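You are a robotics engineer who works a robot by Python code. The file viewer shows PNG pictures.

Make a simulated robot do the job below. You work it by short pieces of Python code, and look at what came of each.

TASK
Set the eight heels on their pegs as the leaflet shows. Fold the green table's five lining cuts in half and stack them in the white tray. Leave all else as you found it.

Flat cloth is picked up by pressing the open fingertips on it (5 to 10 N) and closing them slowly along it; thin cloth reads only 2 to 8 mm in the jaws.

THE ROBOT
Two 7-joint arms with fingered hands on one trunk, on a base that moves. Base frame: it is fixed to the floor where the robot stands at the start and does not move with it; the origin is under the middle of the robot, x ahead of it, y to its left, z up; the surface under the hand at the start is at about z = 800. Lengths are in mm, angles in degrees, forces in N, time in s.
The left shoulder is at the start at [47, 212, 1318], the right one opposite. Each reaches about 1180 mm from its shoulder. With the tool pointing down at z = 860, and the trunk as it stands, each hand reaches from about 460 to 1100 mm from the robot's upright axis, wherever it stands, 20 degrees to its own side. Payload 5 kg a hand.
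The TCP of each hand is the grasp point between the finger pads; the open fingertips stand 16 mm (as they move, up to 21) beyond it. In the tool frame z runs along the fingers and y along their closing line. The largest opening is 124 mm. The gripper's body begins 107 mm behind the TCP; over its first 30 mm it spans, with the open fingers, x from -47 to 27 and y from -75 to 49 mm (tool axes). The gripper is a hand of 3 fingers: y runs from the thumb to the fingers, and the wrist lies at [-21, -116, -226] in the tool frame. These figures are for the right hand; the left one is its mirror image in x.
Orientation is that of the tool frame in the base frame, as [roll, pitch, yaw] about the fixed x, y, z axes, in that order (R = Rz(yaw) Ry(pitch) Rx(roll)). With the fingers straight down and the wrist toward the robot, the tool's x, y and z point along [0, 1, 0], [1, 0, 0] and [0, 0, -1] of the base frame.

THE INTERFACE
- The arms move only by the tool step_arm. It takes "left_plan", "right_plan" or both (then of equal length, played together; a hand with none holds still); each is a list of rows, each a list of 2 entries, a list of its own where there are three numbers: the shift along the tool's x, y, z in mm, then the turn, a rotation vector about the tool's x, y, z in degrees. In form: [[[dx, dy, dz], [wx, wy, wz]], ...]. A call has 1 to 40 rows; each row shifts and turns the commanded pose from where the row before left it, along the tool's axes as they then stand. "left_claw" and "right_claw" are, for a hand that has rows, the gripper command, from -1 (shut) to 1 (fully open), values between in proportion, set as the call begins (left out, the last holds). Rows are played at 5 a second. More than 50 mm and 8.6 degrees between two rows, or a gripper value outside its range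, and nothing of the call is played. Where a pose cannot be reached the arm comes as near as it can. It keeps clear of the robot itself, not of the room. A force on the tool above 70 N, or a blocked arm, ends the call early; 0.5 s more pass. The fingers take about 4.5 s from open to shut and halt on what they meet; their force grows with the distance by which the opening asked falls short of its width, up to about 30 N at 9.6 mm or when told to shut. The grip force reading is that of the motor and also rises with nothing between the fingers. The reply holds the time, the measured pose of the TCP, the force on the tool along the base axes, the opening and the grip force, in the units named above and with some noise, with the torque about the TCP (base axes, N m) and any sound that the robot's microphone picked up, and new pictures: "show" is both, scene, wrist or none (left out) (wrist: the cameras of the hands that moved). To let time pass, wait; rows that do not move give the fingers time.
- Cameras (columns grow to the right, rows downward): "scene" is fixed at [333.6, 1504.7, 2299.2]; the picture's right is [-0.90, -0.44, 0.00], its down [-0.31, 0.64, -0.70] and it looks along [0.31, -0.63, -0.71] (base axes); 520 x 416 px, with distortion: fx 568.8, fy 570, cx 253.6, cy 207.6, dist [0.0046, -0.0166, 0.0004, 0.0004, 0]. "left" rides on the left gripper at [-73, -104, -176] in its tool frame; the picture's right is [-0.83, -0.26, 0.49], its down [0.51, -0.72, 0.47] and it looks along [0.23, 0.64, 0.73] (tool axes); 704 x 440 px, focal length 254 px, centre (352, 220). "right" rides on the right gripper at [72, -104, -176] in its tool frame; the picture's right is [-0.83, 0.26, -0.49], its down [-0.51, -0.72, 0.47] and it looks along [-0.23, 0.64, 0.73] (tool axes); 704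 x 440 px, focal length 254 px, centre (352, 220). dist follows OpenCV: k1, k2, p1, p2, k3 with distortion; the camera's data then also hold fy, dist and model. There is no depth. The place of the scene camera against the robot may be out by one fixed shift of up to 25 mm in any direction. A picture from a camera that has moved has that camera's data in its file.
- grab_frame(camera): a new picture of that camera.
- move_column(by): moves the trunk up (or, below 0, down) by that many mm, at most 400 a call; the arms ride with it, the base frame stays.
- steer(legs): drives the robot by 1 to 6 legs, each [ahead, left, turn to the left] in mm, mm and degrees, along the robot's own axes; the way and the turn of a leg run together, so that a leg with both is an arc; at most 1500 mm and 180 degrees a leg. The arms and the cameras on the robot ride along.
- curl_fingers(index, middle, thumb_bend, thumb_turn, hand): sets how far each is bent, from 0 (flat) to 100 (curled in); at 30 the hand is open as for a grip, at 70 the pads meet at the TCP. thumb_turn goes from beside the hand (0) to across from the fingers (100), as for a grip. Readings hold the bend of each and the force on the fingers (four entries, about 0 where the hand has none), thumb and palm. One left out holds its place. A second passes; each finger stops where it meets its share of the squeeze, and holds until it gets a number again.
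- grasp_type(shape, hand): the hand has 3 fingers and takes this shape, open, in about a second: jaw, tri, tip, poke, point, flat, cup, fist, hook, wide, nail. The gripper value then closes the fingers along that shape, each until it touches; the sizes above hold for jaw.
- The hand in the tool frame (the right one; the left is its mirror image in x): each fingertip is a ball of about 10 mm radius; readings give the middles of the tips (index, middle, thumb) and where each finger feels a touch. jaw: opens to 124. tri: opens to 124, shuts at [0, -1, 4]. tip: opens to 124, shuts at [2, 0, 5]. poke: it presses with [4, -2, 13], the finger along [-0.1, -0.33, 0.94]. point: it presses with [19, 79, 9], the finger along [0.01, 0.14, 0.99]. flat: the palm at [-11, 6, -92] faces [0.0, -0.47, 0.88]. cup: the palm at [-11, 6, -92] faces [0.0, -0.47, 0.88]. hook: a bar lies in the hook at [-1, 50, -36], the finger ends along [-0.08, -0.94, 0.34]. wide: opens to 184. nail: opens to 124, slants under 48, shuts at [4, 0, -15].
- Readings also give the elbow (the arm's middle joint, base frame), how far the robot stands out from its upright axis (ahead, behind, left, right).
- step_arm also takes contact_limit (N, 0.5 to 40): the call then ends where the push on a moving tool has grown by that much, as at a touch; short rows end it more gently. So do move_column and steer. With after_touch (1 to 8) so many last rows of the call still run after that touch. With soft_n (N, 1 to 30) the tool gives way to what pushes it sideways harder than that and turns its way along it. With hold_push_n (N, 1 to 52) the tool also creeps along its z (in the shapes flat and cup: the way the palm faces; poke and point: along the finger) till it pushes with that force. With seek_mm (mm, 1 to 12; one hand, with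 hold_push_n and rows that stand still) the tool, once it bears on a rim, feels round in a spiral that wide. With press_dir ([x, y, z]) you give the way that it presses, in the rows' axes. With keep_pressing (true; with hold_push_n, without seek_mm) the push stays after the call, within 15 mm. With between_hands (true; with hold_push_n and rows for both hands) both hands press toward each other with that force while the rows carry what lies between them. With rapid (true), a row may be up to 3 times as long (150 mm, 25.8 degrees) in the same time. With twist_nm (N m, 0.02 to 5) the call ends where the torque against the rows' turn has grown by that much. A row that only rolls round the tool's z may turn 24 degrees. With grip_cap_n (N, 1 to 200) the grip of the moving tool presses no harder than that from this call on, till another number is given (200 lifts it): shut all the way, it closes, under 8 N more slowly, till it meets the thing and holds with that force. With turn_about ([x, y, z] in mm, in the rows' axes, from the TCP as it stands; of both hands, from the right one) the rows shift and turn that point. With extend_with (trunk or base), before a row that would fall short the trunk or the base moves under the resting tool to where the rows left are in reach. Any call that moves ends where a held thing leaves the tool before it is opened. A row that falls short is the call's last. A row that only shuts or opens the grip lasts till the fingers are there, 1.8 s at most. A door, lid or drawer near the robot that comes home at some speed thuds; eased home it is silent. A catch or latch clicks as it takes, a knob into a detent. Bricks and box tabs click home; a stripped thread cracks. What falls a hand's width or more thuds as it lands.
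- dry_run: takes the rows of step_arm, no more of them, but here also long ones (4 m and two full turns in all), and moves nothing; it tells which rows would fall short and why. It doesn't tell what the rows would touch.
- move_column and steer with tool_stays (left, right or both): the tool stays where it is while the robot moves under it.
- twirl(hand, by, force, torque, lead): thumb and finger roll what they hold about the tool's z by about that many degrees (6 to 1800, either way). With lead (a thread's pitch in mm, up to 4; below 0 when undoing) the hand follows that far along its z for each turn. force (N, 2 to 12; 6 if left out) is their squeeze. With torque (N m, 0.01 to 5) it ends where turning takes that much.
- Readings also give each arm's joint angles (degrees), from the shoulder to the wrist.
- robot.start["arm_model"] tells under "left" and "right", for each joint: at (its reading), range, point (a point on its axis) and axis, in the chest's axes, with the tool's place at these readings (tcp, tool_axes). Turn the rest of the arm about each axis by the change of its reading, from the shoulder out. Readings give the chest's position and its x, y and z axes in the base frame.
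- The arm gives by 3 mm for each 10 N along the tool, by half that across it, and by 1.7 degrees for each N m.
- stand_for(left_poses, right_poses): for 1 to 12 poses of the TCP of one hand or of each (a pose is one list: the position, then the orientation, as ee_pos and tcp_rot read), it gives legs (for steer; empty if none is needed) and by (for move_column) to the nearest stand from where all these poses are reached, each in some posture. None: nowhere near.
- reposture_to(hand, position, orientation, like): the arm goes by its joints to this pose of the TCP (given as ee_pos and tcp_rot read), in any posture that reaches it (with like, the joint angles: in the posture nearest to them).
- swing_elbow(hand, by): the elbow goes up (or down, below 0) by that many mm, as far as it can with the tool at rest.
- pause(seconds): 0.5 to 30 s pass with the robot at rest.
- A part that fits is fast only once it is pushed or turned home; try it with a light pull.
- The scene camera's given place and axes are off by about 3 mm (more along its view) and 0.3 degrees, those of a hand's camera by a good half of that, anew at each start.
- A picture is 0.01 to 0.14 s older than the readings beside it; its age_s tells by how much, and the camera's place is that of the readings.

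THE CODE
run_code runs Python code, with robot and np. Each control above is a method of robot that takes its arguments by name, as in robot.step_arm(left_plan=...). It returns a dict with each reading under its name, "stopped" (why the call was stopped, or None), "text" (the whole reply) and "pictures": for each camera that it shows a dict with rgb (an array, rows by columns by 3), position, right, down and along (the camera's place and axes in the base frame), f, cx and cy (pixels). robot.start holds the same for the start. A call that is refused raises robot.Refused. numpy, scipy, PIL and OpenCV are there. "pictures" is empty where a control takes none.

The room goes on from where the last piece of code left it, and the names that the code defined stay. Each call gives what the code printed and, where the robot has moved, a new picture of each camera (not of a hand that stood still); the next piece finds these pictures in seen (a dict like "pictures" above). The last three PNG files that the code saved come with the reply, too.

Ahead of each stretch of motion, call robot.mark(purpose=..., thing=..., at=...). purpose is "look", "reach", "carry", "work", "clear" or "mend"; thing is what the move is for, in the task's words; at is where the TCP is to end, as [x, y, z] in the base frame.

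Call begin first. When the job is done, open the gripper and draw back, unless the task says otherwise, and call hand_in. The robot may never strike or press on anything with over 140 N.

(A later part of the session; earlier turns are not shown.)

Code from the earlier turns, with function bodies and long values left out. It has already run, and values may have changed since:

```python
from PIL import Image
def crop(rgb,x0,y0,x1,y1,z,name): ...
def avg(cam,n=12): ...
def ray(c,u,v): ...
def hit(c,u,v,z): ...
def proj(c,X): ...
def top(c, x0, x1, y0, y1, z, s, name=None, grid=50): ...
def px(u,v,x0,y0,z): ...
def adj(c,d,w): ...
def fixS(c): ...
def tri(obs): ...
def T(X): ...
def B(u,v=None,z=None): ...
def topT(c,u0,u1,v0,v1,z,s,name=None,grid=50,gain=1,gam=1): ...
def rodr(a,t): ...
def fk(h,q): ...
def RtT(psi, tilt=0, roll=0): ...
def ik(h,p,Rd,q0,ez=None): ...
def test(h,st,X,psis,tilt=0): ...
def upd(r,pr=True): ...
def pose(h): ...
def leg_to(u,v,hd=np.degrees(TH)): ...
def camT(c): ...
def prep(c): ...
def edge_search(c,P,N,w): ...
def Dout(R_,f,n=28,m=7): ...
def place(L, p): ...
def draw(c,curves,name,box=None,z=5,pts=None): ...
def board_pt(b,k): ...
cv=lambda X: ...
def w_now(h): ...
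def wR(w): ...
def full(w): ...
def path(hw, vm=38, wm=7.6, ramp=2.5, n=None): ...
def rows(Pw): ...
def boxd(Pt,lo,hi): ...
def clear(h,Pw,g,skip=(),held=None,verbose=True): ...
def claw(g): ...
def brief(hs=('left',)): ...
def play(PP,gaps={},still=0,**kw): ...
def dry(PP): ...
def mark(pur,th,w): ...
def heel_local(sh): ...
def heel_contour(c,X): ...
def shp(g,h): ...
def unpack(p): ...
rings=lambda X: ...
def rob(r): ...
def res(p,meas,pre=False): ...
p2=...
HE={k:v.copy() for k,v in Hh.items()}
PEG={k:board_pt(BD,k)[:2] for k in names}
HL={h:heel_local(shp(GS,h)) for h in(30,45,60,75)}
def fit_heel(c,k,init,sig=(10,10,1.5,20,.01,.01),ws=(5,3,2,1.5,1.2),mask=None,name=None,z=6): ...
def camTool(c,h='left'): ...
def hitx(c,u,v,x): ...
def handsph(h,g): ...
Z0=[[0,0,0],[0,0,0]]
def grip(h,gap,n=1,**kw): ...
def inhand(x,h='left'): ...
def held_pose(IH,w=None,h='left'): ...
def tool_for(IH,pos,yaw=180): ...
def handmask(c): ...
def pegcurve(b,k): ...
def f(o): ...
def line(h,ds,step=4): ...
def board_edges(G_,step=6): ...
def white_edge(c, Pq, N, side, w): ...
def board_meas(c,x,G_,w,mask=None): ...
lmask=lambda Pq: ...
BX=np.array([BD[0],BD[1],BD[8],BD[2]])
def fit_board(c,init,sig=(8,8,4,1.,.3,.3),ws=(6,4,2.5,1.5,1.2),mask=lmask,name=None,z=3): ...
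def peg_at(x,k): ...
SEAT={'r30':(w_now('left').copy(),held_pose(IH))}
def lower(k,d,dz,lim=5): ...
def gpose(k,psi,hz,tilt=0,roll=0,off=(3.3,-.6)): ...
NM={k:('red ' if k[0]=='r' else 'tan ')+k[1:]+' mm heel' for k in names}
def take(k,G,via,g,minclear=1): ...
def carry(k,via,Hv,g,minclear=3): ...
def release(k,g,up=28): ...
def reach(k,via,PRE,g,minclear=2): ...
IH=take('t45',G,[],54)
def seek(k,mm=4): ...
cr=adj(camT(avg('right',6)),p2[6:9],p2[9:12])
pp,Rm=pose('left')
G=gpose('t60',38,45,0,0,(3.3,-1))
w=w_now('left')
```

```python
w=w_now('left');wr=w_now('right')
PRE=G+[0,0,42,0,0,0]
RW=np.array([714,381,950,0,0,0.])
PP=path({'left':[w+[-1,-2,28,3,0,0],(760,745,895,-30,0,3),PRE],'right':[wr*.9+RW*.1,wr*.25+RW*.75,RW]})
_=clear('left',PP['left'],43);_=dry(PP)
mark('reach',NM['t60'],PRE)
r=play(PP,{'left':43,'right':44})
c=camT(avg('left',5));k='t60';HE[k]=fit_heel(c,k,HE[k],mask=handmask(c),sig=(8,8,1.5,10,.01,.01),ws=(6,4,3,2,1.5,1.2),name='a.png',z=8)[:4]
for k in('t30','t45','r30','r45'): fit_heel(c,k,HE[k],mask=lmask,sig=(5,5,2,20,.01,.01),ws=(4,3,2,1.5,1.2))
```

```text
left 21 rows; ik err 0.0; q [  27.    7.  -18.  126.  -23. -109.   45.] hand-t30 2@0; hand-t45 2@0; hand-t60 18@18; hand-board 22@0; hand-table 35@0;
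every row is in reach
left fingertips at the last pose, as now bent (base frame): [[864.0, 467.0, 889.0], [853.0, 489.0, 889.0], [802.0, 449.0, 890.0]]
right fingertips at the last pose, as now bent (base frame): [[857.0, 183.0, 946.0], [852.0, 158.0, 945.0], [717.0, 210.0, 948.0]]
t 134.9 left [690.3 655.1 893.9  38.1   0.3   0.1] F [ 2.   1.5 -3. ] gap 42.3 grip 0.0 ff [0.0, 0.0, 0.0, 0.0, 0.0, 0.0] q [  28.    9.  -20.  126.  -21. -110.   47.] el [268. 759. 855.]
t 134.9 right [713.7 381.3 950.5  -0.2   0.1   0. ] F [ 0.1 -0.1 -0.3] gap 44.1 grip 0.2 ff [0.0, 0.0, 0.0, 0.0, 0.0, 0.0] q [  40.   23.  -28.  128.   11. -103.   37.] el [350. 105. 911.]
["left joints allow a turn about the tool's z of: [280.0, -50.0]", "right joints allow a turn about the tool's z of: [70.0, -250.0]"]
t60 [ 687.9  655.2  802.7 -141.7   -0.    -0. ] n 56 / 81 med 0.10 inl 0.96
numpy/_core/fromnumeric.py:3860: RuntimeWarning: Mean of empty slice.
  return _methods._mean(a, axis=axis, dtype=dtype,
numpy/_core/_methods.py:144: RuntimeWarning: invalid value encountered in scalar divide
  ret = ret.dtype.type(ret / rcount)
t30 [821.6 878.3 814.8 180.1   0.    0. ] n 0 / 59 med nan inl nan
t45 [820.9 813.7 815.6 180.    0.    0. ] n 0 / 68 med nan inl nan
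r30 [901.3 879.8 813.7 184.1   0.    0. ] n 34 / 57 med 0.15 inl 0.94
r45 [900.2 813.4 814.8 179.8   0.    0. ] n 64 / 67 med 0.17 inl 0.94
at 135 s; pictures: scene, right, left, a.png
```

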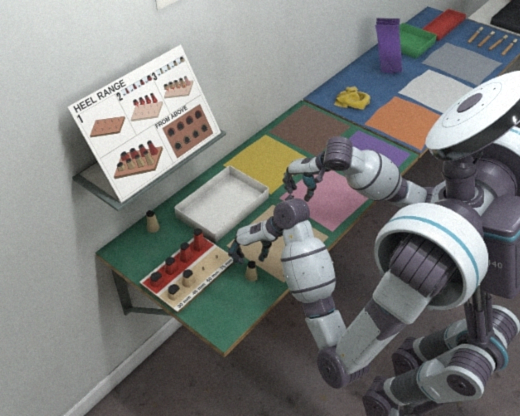

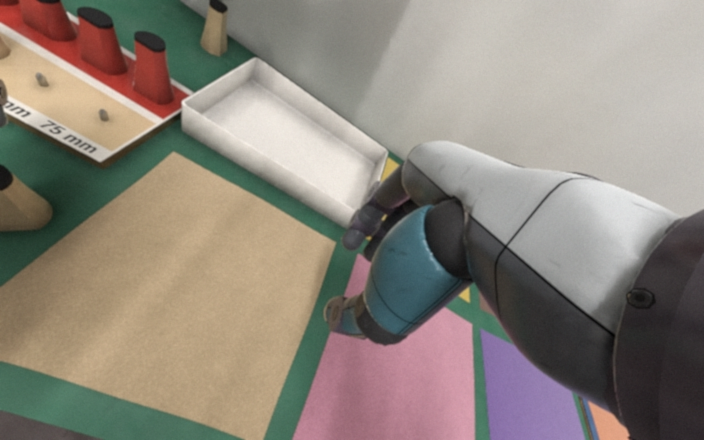

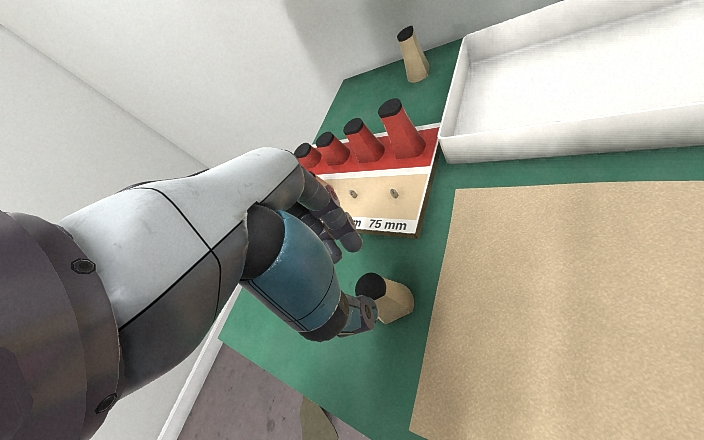

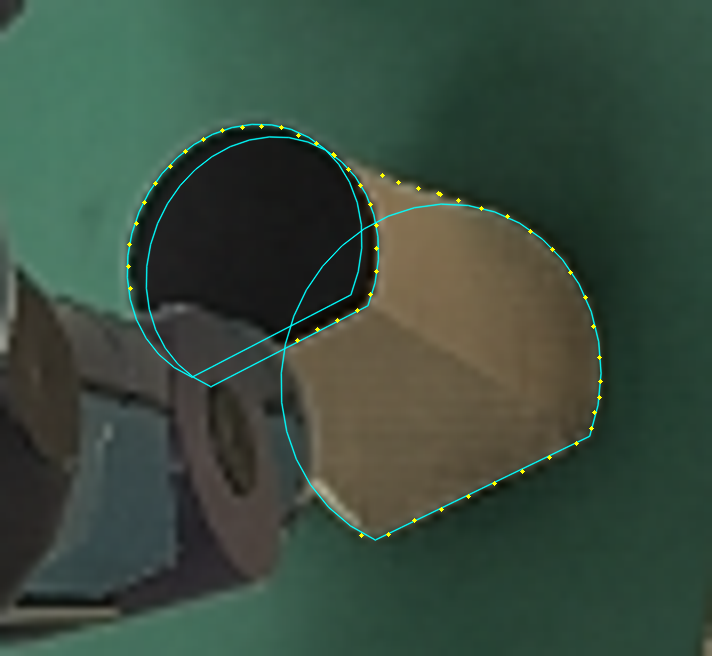

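```python
G=gpose('t60',38,45,0,0,(3.3,-1))
IH=take('t60',G,[],42)
if IH is not None:
    Hv=tool_for(IH,[820.7,748,834]);print(Hv);w=w_now('left')
    c=carry('t60',[w+[5,3,26,-3,0,0],(760,705,890,15,Hv[4],Hv[5]),Hv+[-14,-10,5,3,0,0]],Hv,28)
    if c is not None:
        crop(c['rgb'],200,100,560,440,4,'b.png')
        xb=fit_board(c,BX+[2,-4,0,0]);x=fit_heel(c,'t60',held_pose(IH),mask=handmask(c),sig=(2,2,.7,5,1.5,1.5),ws=(2,1.5,1.2));print(peg_at(xb,'t60'))
```

```text
left 5 rows; ik err 0.0; q [  25.    9.  -20.  124.  -21. -105.   50.] hand-t60 3@5;
t 136.3 left [690.2 652.3 852.4  37.9  -0.3  -0.2] F [ 1.9  1.5 -2.5] gap 42.3 grip 0.1 ff [0.1, 0.0, 0.1, 0.0, 0.0, 0.0] q [  25.    9.  -20.  124.  -21. -105.   49.] el [242. 759. 850.]
["left joints allow a turn about the tool's z of: [280.0, -60.0]"]
t60 [ 688.1  655.   802.4 -142.8   -0.    -0. ] n 53 / 89 med 0.15 inl 0.98
t 138.5 left [690.3 652.4 852.5  37.9  -0.3  -0.2] F [ 1.9  1.5 -2.7] gap 18.6 grip 15.7 ff [8.6, 3.8, 0.0, 0.1, 13.5, 0.0] q [  25.    9.  -20.  124.  -21. -104.   49.] el [242. 759. 850.]
[[-9.5, 16.5, 5.8], [15.5, 19.0, 5.0], [0.3, -21.9, 2.9]] ['left_touch: [[-5.0, 12.3, 6.4], [10.8, 12.5, 5.0], [0.3, -14.0, 4.3]]']
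t60 [ 686.4  654.7  802.6 -145.7   -0.3    0.7] n 48 / 91 med 0.16 inl 0.94
[ 4.39642998 -1.35605665 49.91996425]
[821.96780565 744.00758337 883.95621678   3.61965584   0.39345387  -0.38081145]
left 8 rows; ik err 0.0; q [ 36.  21.  -9. 110.  15. -87.  19.] hand-r60 27@8; hand-t45 35@8;
held heel clearance (heels, board, pegs) [22. 19.  4.] [8 8 8]
every row is in reach
left fingertips at the last pose, as now bent (base frame): [[996.0, 504.0, 880.0], [1002.0, 528.0, 880.0], [960.0, 520.0, 881.0]]
t 140.6 left [822.2 744.6 884.3   3.6   0.6  -0.1] F [ 1.6  1.  -2.4] gap 18.3 grip 14.8 ff [9.2, 4.1, 0.0, 0.1, 13.6, 0.0] q [ 36.  22. -10. 110.  14. -86.  19.] el [325. 867. 903.]
["left joints allow a turn about the tool's z of: [220.0, -120.0]"]
board [861.49 780.87 813.18  -0.48   0.32  -0.46] sd [0.08 0.06 0.14] n 146 med 0.16 inl 0.86
t60 [820.6 748.9 834.5 181.    0.4  -0.1] n 44 / 89 med 0.14 inl 0.93
[821.48410619 748.56501423 812.67893376]
at 141 s; pictures: scene, left, a.png, b.png
```

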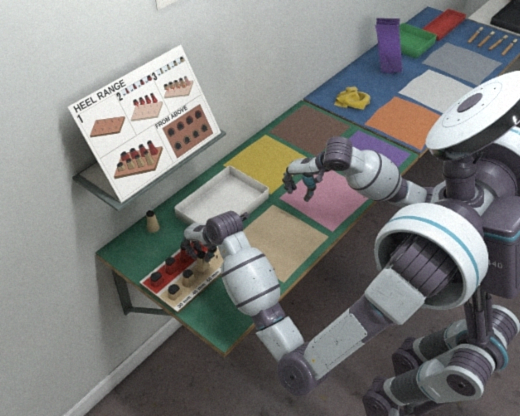

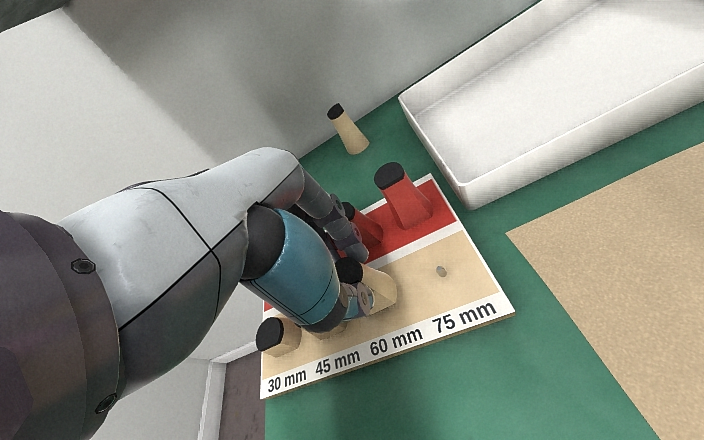

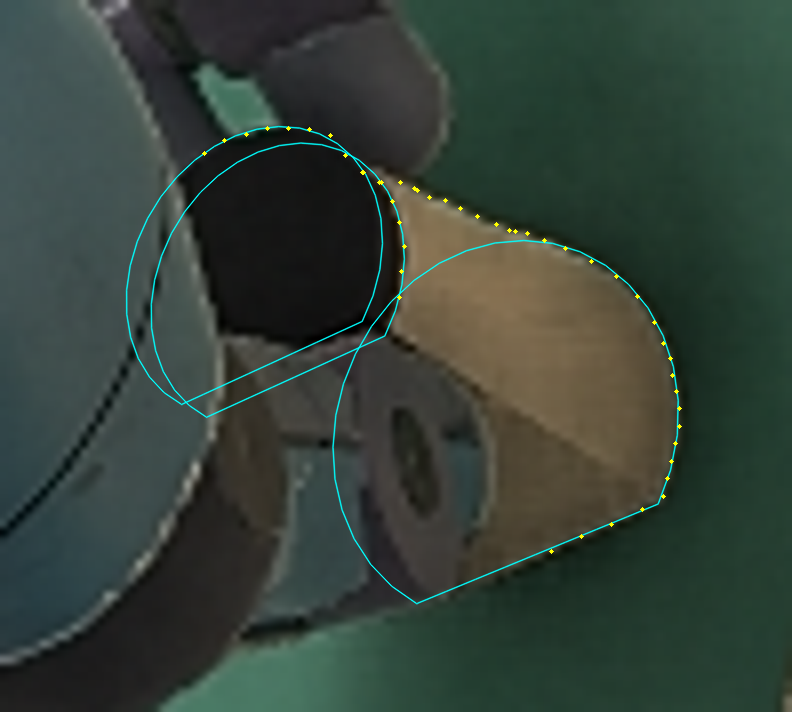

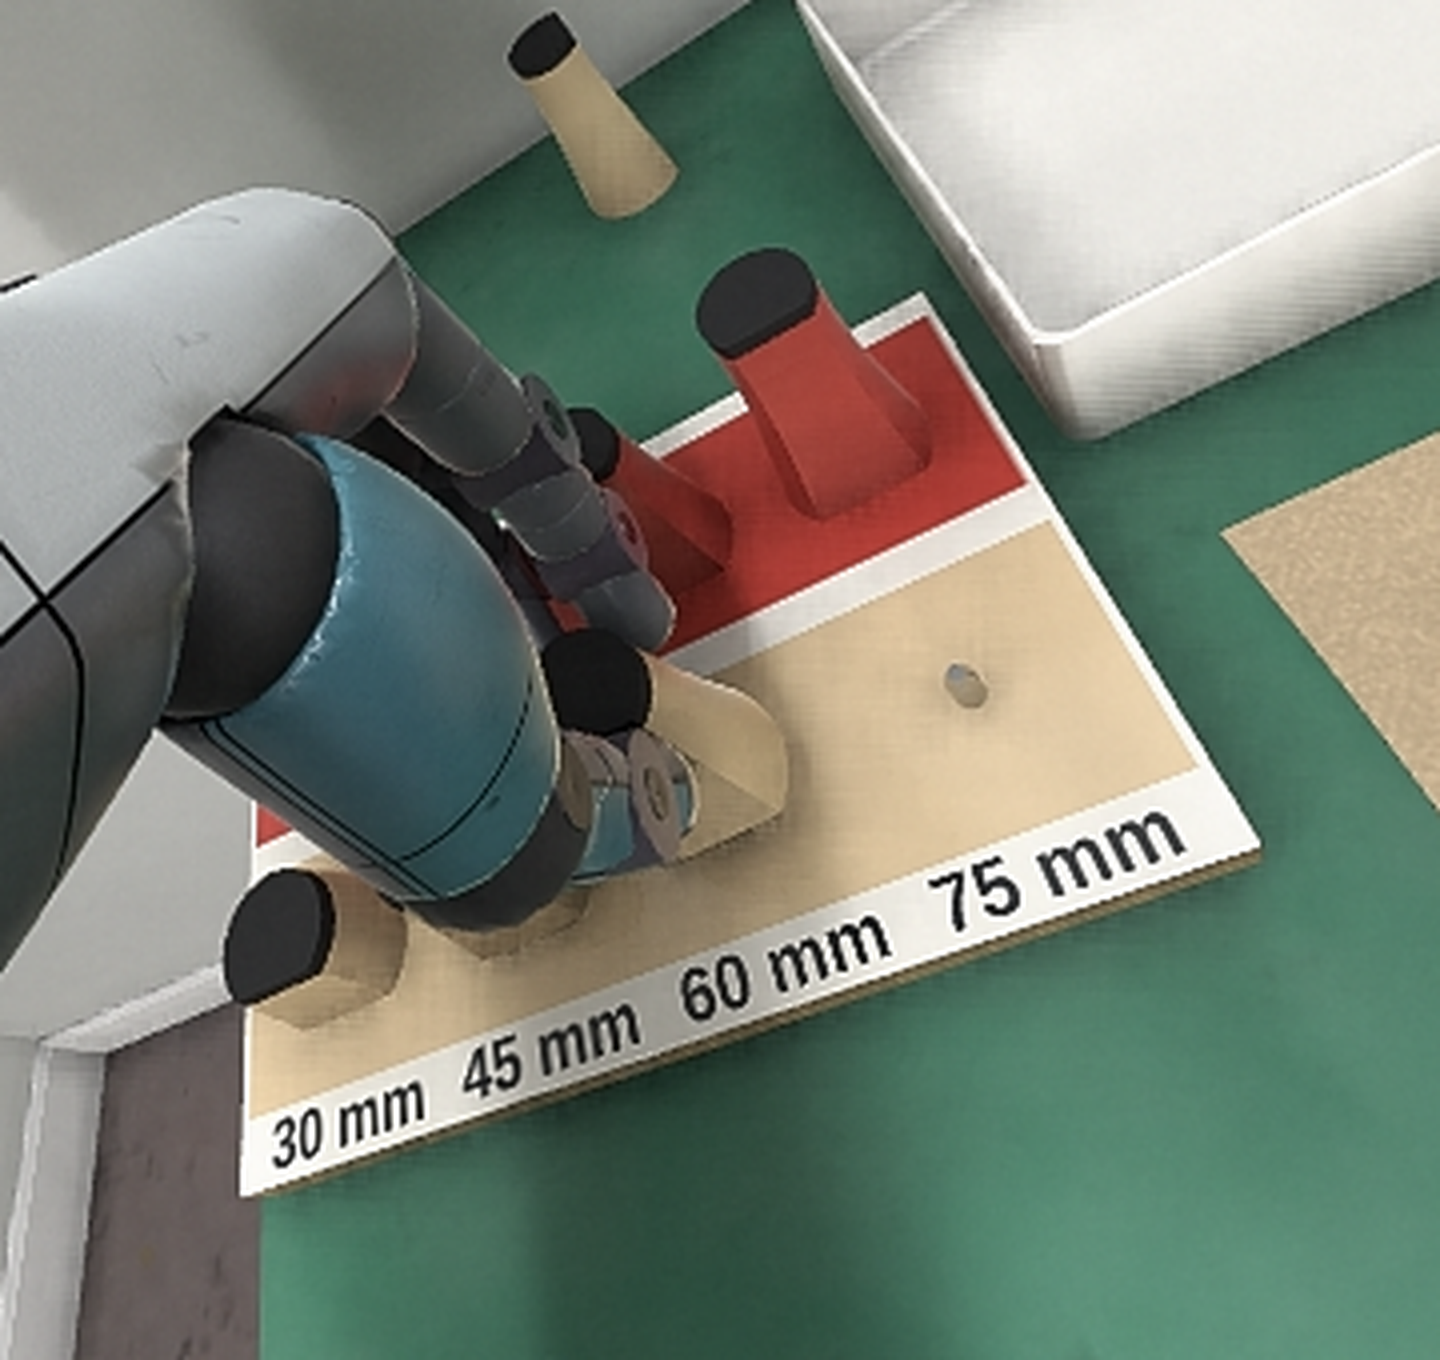

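```python
tp=hit(c,*px(958,674,200,100,4),813+12.5);print(tp,peg_at(xb,'t75'))
for k in('t30','r75','t75'): HE[k]=fit_heel(c,k,HE[k],mask=lmask,sig=(5,5,2,20,.01,.01),ws=(4,3,2,1.5,1.2))[:4]
IH=inhand(x);d=(peg_at(xb,'t60')[:2]+tp[:2]+[.5,65.3])/2-x[:2];print(d)
r=lower(NM['t60'],d,24,6);print(held_pose(IH))
```

```text
[821.67816729 682.91623055 825.5       ] [820.93432549 683.27607392 812.31352135]
t30 [822.9 878.3 814.8 180.8  -0.    0. ] n 35 / 67 med 0.08 inl 0.94
r75 [899.5 683.3 815.7 181.2  -0.   -0. ] n 90 / 95 med 0.23 inl 0.91
t75 [1096.   716.7  799.7  -81.3   -0.     0. ] n 84 / 86 med 0.10 inl 0.98
[ 1.20979787 -0.5208836 ]
STOPPED: stopped in row 6 (left hand): the force on the tool changed by as much as was asked; the commanded pose now lies on the row's line, as far along as the tool got
t 142.6 left [823.6 743.7 866.2   3.7   0.7  -0.1] F [0.2 0.1 1. ] gap 18.6 grip 14.6 ff [12.4, 4.4, 0.1, 0.0, 15.1, 0.0] q [ 35.  21. -10. 109.  14. -84.  19.] el [319. 866. 899.]
["left joints allow a turn about the tool's z of: [220.0, -120.0]", "stopped in row 6 (left hand): the force on the tool changed by as much as was asked; the commanded pose now lies on the row's line, as far along as the tool got"]
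[822.16126205 748.05053998 816.3575767  181.05696604   0.43485646  -0.15491536]
at 143 s; pictures: scene, left
```

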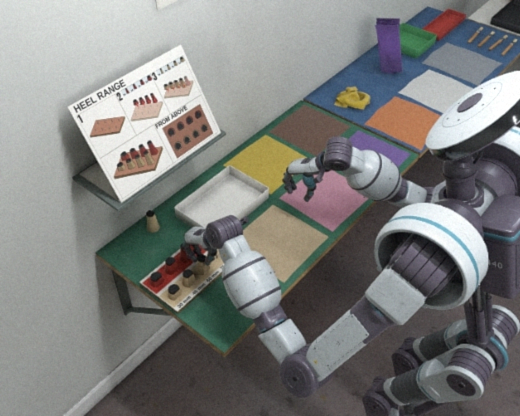

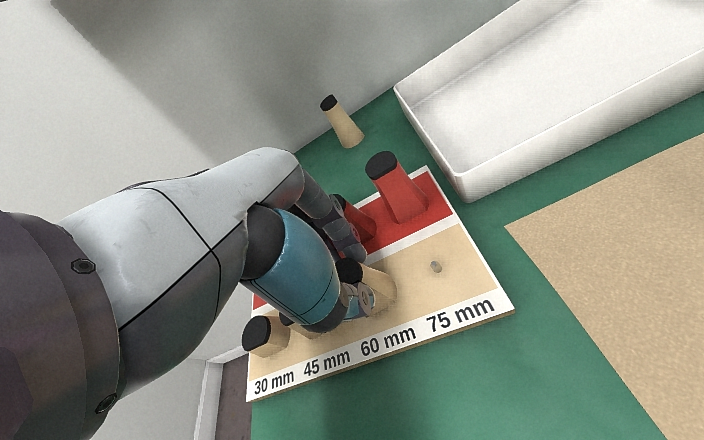

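```python
SEAT['t60']=(w_now('left').copy(),held_pose(IH))
release('t60',46);HE['t60'][2]=815
HE['t75']=np.array([1097,717.5,801,-82.])
G=gpose('t75',25,53,10,3);w=w_now('left');print(G)
PRE=np.r_[G[:3]+[-20,-2,36],25,24,3]
c=reach('t75',[w+[0,0,32,0,2,0],(900,745,918,12,13,1),(1000,728,908,20,21,2)],PRE,47,minclear=3)
```

```text
t 144.2 left [823.7 743.8 865.9   3.7   0.7  -0.1] F [0.2 0.1 0. ] gap 46.7 grip 0.1 ff [0.0, 0.0, 0.0, 0.0, 0.0, 0.1] q [ 35.  21. -10. 109.  14. -84.  19.] el [319. 866. 899.]
[[-7.9, 33.6, 4.5], [15.7, 33.1, 4.7], [0.1, -34.0, 3.8]] []
[1098.25257384  714.15756597  858.848628     25.           10.            3.        ]
left 11 rows; ik err 0.0; q [ 56.   7. -17.  73. -25. -61.  43.] hand-t60 5@0; hand-r60 10@0; hand-t75 18@11; hand-r75 27@6; hand-wall 31@11;
every row is in reach
left fingertips at the last pose, as now bent (base frame): [[1254.0, 419.0, 902.0], [1250.0, 441.0, 903.0], [1192.0, 417.0, 876.0]]
t 146.9 left [1078.   712.   893.3   24.9   23.7    3.1] F [ 0.2  0.3 -0.8] gap 47.0 grip 0.0 ff [0.0, 0.1, 0.0, 0.1, 0.0, 0.0] q [ 58.  13. -28.  73. -19. -64.  51.] el [484. 789. 978.]
["left joints allow a turn about the tool's z of: [140.0, -90.0]"]
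t75 [1098.6  717.1  801.4  -80.5    0.     0. ] n 100 / 111 med 0.12 inl 0.98
at 147 s; pictures: scene, left, a.png
```

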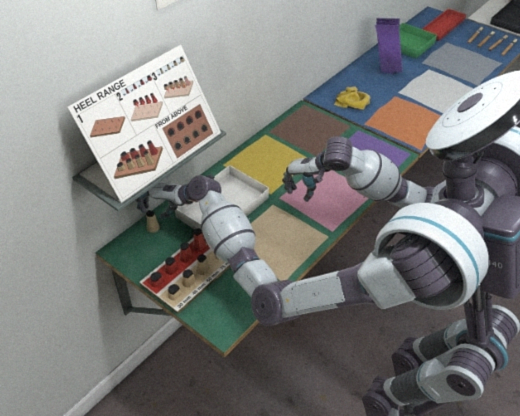

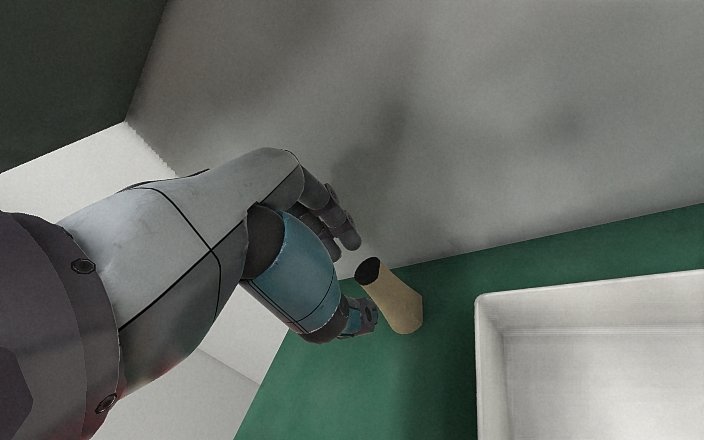

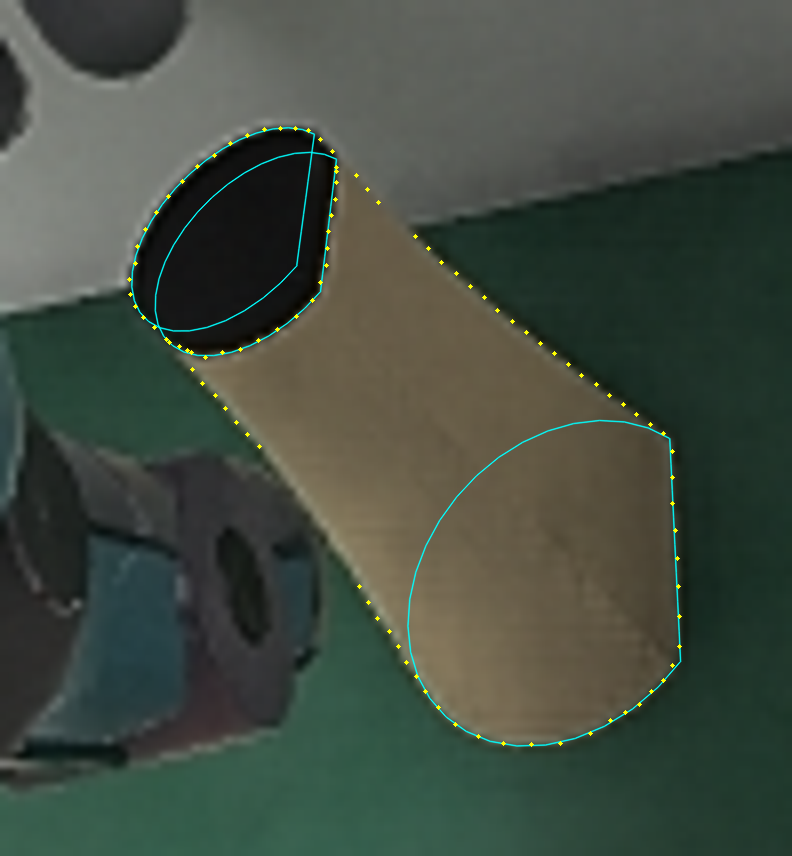

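```python
G=gpose('t75',25,53,10,3)
IH=take('t75',G,[np.r_[G[:3]+[-3,0,19],25,17,3]],47,minclear=-1)
if IH is not None:
    Hv=tool_for(IH,[821,683,834]);print(Hv);w=w_now('left')
    via=[w+[-16,-4,9,-2,0,0],(1010,668,895,8,w[4],w[5]),(915,626,922,-25,w[4],w[5]),(835,655,912,-58,Hv[4],Hv[5])]
    PP=path({'left':via+[Hv]});_=clear('left',PP['left'],30,skip=['t75'])
    for w_ in PP['left']:
        hp=held_pose(IH,w_);print(hp[:3].round(),round(np.linalg.norm(hp[:2]-HE['r75'][:2])),end=' | ')
```

```text
left 5 rows; ik err 0.0; q [ 66.   9. -25.  58.  -9. -66.  44.] hand-wall -2@5; hand-t75 5@5; arm-shelf 22@4;
too tight
at 147 s; pictures: none, as the robot has not moved
```

```python
print([hit(c,*q,800.5).round(1) for q in((480,250),(600,225),(690,206))])
IH=take('t75',G,[np.r_[G[:3]+[-3,0,19],25,17,3]],47,minclear=-3)
if IH is not None:
    Hv=tool_for(IH,[821,683,834]);print(Hv);w=w_now('left')
    via=[w+[-16,-4,9,-2,0,0],(1010,668,895,8,w[4],w[5]),(915,626,922,-25,w[4],w[5]),(835,655,912,-58,Hv[4],Hv[5])]
    PP=path({'left':via+[Hv]});_=clear('left',PP['left'],30,skip=['t75'])
    for w_ in PP['left']:
        hp=held_pose(IH,w_);print(hp[:3].round(),round(np.linalg.norm(hp[:2]-HE['r75'][:2])),end=' | ')
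```

```text
[array([1164.5,  641.5,  800.5]), array([1163.5,  547.1,  800.5]), array([1163.2,  499.2,  800.5])]
left 5 rows; ik err 0.0; q [ 66.   9. -25.  58.  -9. -66.  44.] hand-wall -2@5; hand-t75 5@5; arm-shelf 22@4;
t 148.4 left [1099.6  713.2  859.6   25.    10.     3.1] F [ 0.3  0.2 -0.6] gap 47.0 grip 0.1 ff [0.0, 0.0, 0.1, 0.1, 0.0, 0.1] q [ 66.   9. -25.  58.  -9. -66.  44.] el [ 528.  761. 1019.]
["left joints allow a turn about the tool's z of: [90.0, -60.0]"]
t75 [1099.4  717.9  801.1  -81.8    0.     0. ] n 60 / 109 med 0.17 inl 0.95
t 150.3 left [1099.5  713.1  859.1   25.     9.9    3.1] F [ 0.2 -0.  -0.5] gap 24.6 grip 10.5 ff [4.8, 3.7, 0.0, 0.1, 8.4, 0.0] q [ 66.   9. -25.  58.  -9. -66.  44.] el [ 527.  762. 1019.]
[[-9.0, 21.6, 5.0], [15.1, 21.4, 5.0], [-1.4, -22.4, 2.9]] ['left_touch: [[-4.5, 14.5, 3.9], [10.9, 13.3, 3.8], [-0.2, -15.0, 4.9]]']
t75 [1100.9  718.2  801.1  -81.    -0.    -0.1] n 62 / 109 med 0.15 inl 1.00
[ 0.89523149 -6.62611333 57.85788889]
[816.15108299 685.05917914 892.0042232  -73.99033208   9.79813305   3.15411318]
left 17 rows; ik err 0.0; q [ 48.  38. -26.  95.  81. -73. -52.] hand-wall 3@0; arm-shelf 16@2; hand-t60 16@17; hand-r75 30@8;
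[1101.  718.  801.] 204 | [1094.  717.  805.] 198 | [1076.  710.  814.] 178 | [1048.  694.  825.] 149 | [1020.  676.  835.] 120 | [994. 662. 843.] 97 | [973. 649. 851.] 81 | [954. 639. 858.] 71 | [936. 631. 862.] 64 | [918. 628. 864.] 58 | [899. 630. 863.] 53 | [880. 635. 862.] 52 | [862. 642. 859.] 56 | [847. 650. 856.] 62 | [835. 659. 852.] 69 | [827. 670. 843.] 74 | [822. 680. 837.] 77 | [821. 683. 834.] 79 |
at 150 s; pictures: scene, left, a.png
```

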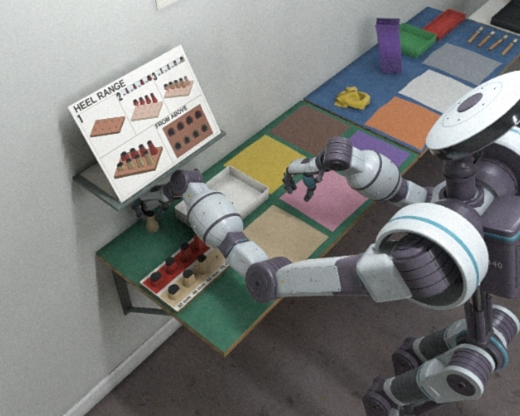

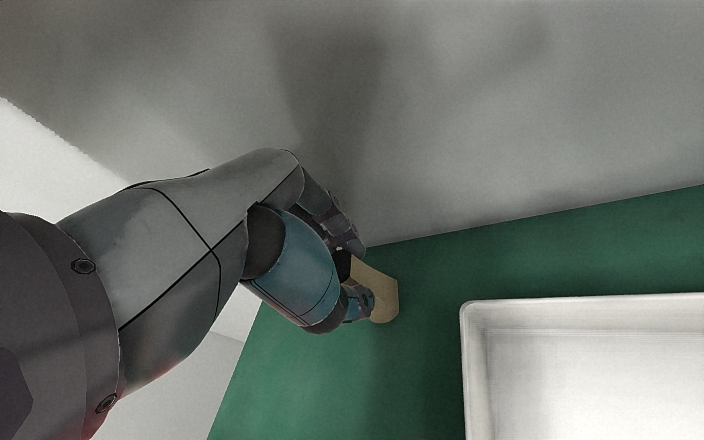

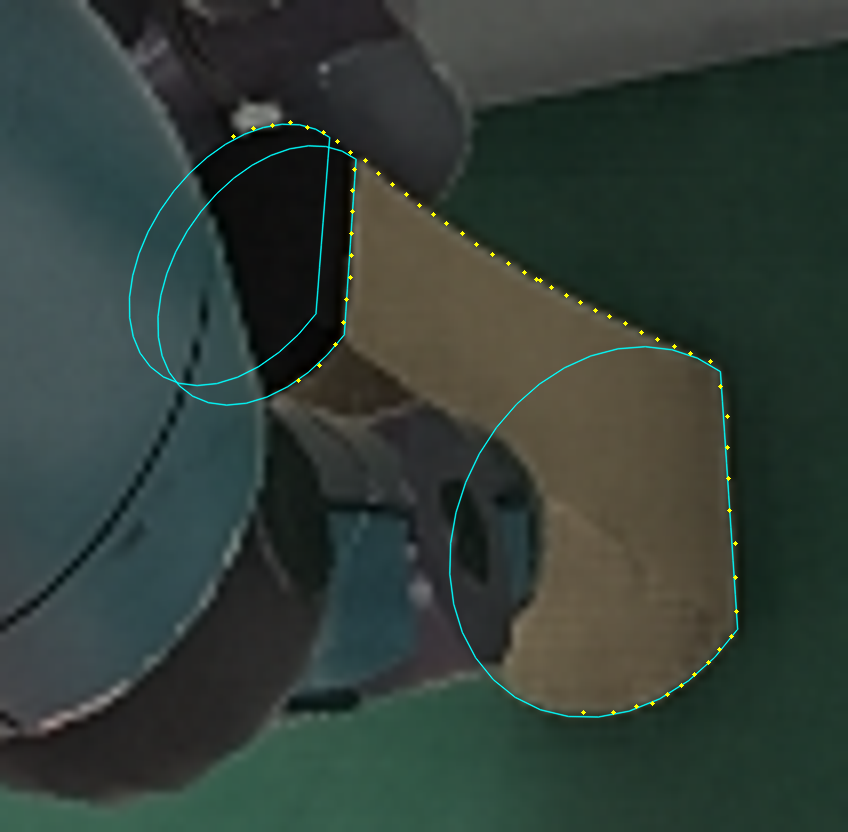

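```python
via=[w+[-16,-3,8,-2,0,0],(1005,688,904,8,w[4],w[5]),(912,632,928,-25,w[4],w[5]),(835,657,914,-58,Hv[4],Hv[5])]
PP=path({'left':via+[Hv]});m=[]
for w_ in PP['left']:
    hp=held_pose(IH,w_);m.append(boxd(hp[None,:3],(872-24,330,700),(1075+24,628+24,850))[0])
print(np.round(m))
if min(m)>8:
    c=carry('t75',via,Hv,30,minclear=2)
    if c is not None:
        crop(c['rgb'],250,130,560,440,4,'b.png')
        xb=fit_board(c,BX+[2,-4,0,0]);x=fit_heel(c,'t75',held_pose(IH),mask=handmask(c),sig=(3,3,.7,5,2,2),ws=(3,2,1.5,1.2),name='a.png',z=8);print(peg_at(xb,'t75'),held_pose(IH))
```

```text
[66. 65. 61. 53. 43. 30. 17. 15. 19. 20. 19. 17. 13.  9. 15. 29. 38. 41.]
left 17 rows; ik err 0.0; q [ 48.  38. -25.  95.  81. -73. -52.] hand-wall 3@0; hand-t60 16@17; arm-shelf 17@2; hand-r75 24@7;
held heel clearance (heels, board, pegs) [ 8. 19.  4.] [10 17 17]
every row is in reach
left fingertips at the last pose, as now bent (base frame): [[953.0, 439.0, 890.0], [977.0, 439.0, 891.0], [960.0, 483.0, 884.0]]
t 154.2 left [816.  684.9 891.4 -74.1  10.2   3.4] F [-1.2 -0.9  1.1] gap 24.6 grip 10.3 ff [5.8, 3.7, 0.0, 0.0, 9.2, 0.0] q [ 49.  40. -28.  95.  83. -71. -52.] el [ 377.  992. 1009.]
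["left joints allow a turn about the tool's z of: [140.0, -180.0]"]
board [860.91 777.29 812.08  -0.4   -0.02  -0.49] sd [0.27 0.61 0.51] n 54 med 0.15 inl 0.91
t75 [821.8 683.1 833.4 180.4  -1.1  -0.8] n 59 / 108 med 0.18 inl 0.98
[820.48580618 679.63133473 811.76227802] [821.21564075 682.45927402 833.43852492 179.86735951  -0.31856709  -0.34632989]
at 154 s; pictures: scene, left, b.png, a.png
```

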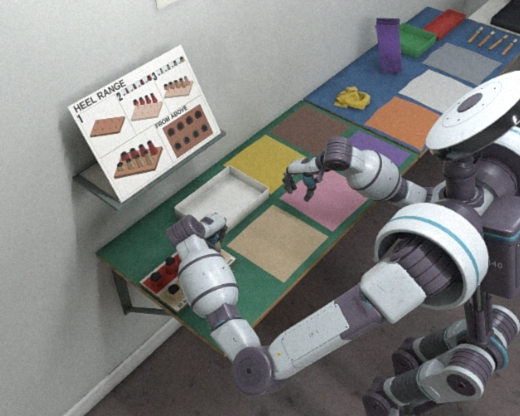

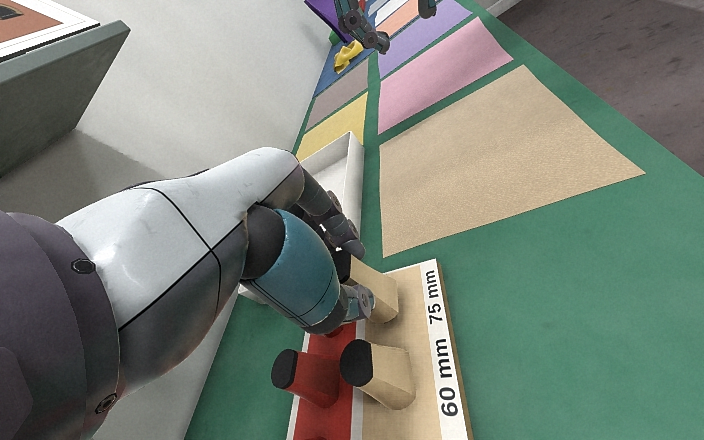

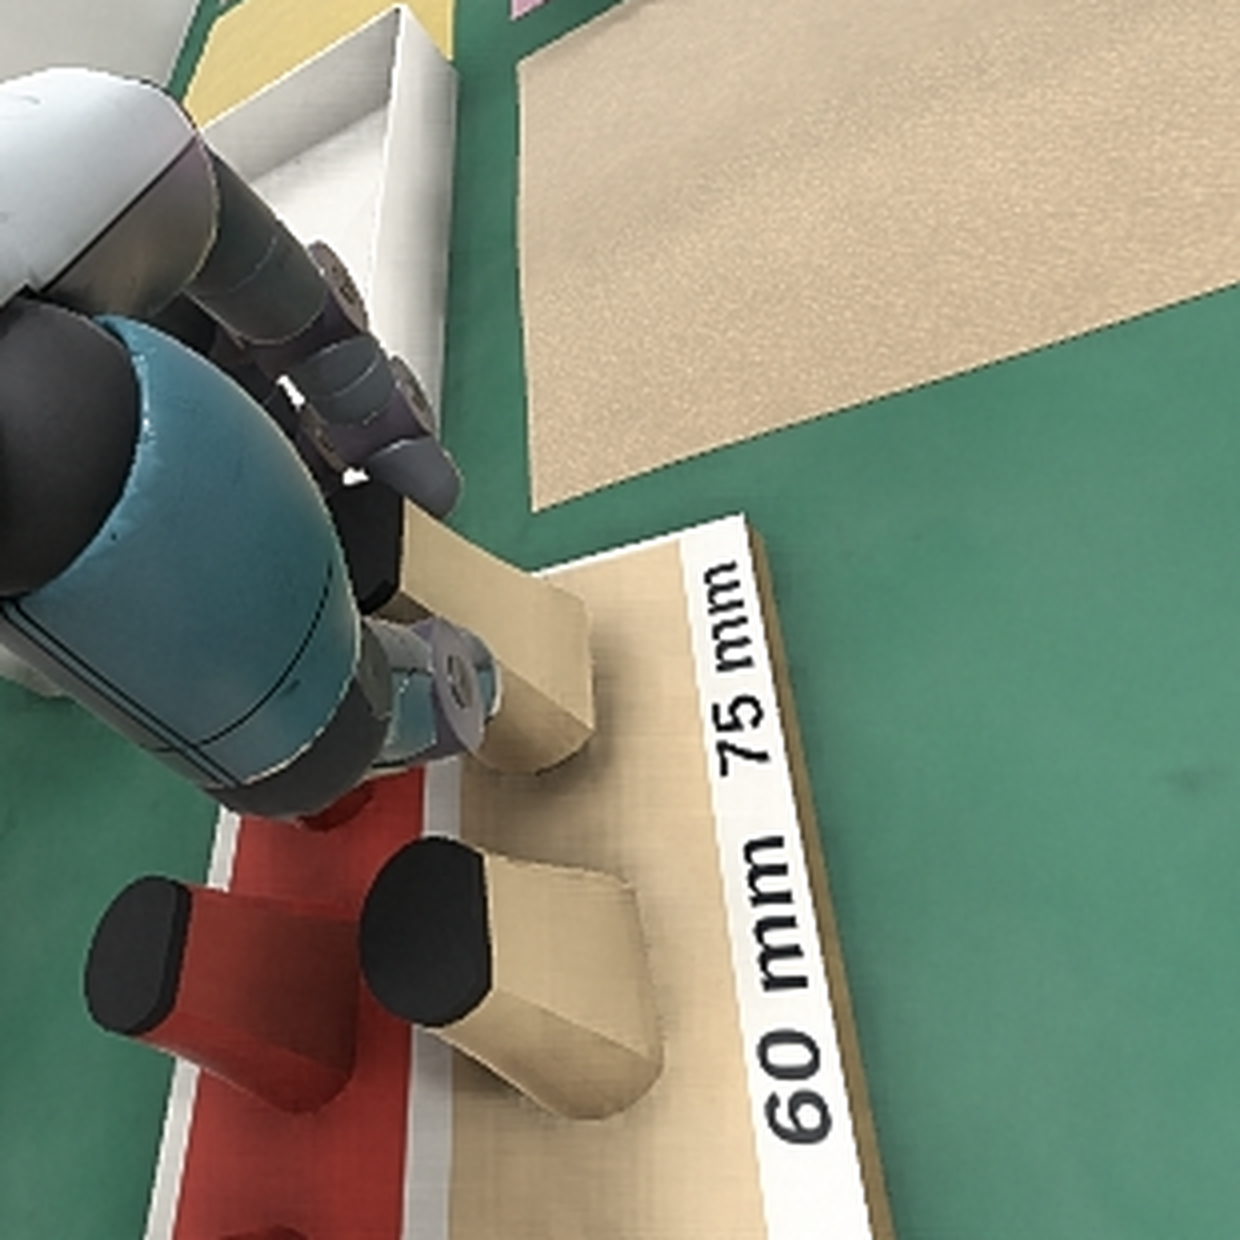

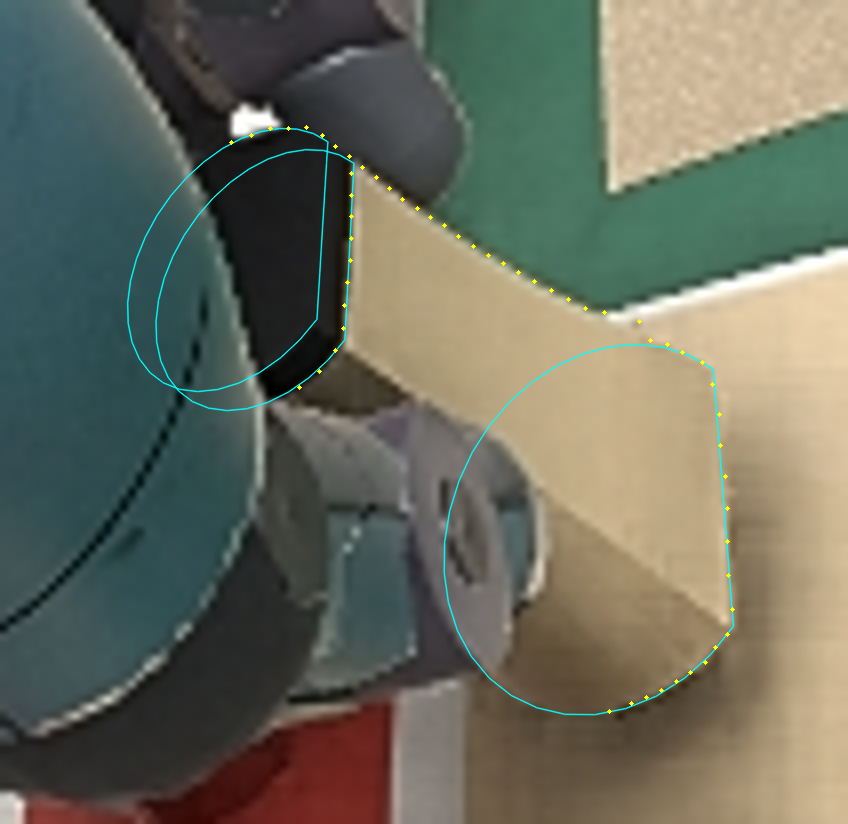

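```python
xa=fit_heel(c,'t60',HE['t60'],sig=(5,5,1.5,10,.01,.01));xr=fit_heel(c,'r60',HE['r60'],mask=lambda Pq:Pq[:,0]<336,sig=(5,5,1.5,10,.01,.01))
t1=xa[:2]+[-.5,-65.3];t2=xr[:2]+[-80,-64.7];t3=peg_at(xb,'t75')[:2];print(t1,t2,t3)
d=(2*t1+t2+t3)/4-x[:2];print(d);IH=inhand(x)
if np.linalg.norm(d)<4:
    r=lower(NM['t75'],d,23,6);print(held_pose(IH))
```

```text
t60 [820.9 746.8 815.5 186.7  -0.    0. ] n 102 / 103 med 0.21 inl 0.90
r60 [898.4 745.6 815.1 180.4  -0.    0. ] n 80 / 96 med 0.19 inl 0.88
[820.44524438 681.48369175] [818.38889192 680.94758241] [820.48580618 679.63133473]
[-1.83867691 -2.19951336]
STOPPED: stopped in row 7 (left hand): the force on the tool changed by as much as was asked; the commanded pose now lies on the row's line, as far along as the tool got
t 156.5 left [814.3 682.9 872.9 -74.   10.1   3.2] F [0.2 0.5 1.5] gap 24.1 grip 15.3 ff [8.9, 5.2, 0.1, 0.0, 13.3, 0.0] q [ 48.  39. -28.  94.  82. -70. -54.] el [ 373.  988. 1003.]
["left joints allow a turn about the tool's z of: [140.0, -190.0]", "stopped in row 7 (left hand): the force on the tool changed by as much as was asked; the commanded pose now lies on the row's line, as far along as the tool got"]
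[819.80268699 681.13809893 814.8326371  180.5097785   -1.05414077  -0.5417921 ]
at 156 s; pictures: scene, left
```

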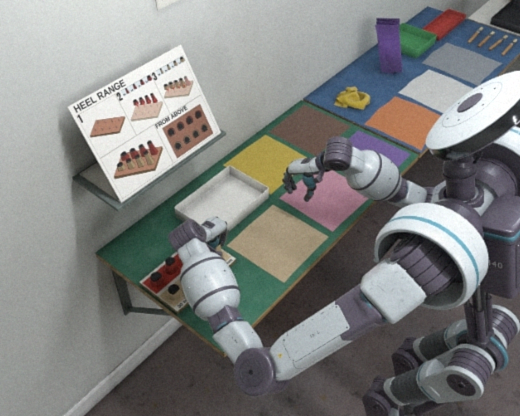

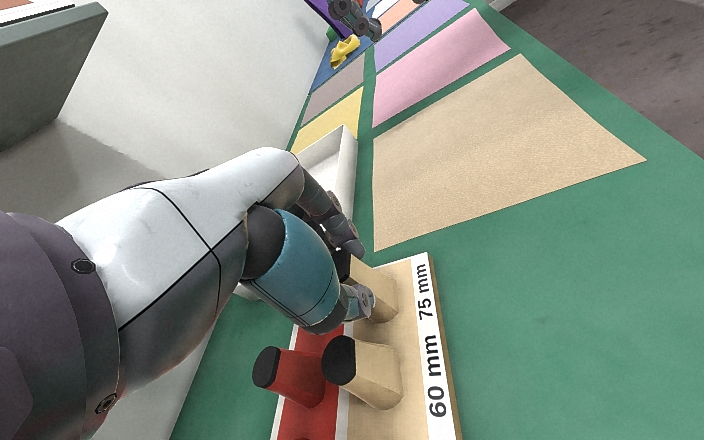

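```python
SEAT['t75']=(w_now('left').copy(),held_pose(IH))
release('t75',42,32)
cl=camT(avg('left',5));crr=camT(avg('right',5))
def topc(c,u0,u1,v0,v1,z,s,name=None,grid=50,**k):
    return topT(dict(c,**{a:B(c[a]) for a in('position','right','down','along')}),u0,u1,v0,v1,z,s,name,grid,**k)
a=topc(cl,550,1100,290,680,801,1.8);b_=topc(crr,550,1100,290,680,801,1.8)
Image.fromarray(np.hstack([a,b_])).save('a.png')
for q in((374,251),(646,160),(521,54),(372,143)): print(hit(cl,*q,801).round(1))
fit_heel(cl,'t75',HE['t75'],mask=handmask(cl),sig=(3,3,1,10,.01,.01))
```

```text
t 157.9 left [814.6 683.1 872.5 -74.   10.2   3.2] F [ 0.   0.2 -0.1] gap 42.3 grip 0.1 ff [0.1, 0.0, 0.0, 0.0, 0.0, 0.0] q [ 48.  39. -28.  94.  82. -70. -54.] el [ 373.  988. 1003.]
[[-6.9, 31.8, 5.6], [16.0, 30.8, 4.6], [-0.2, -32.2, 3.7]] []
[837.6 611.4 801. ]
[590.3 612.  801. ]
[590.7 356.6 801. ]
[842.2 366.9 801. ]
t75 [819.7 682.1 815.  180.4  -0.    0. ] n 53 / 111 med 0.19 inl 0.92
at 158 s; pictures: scene, left, a.png
```

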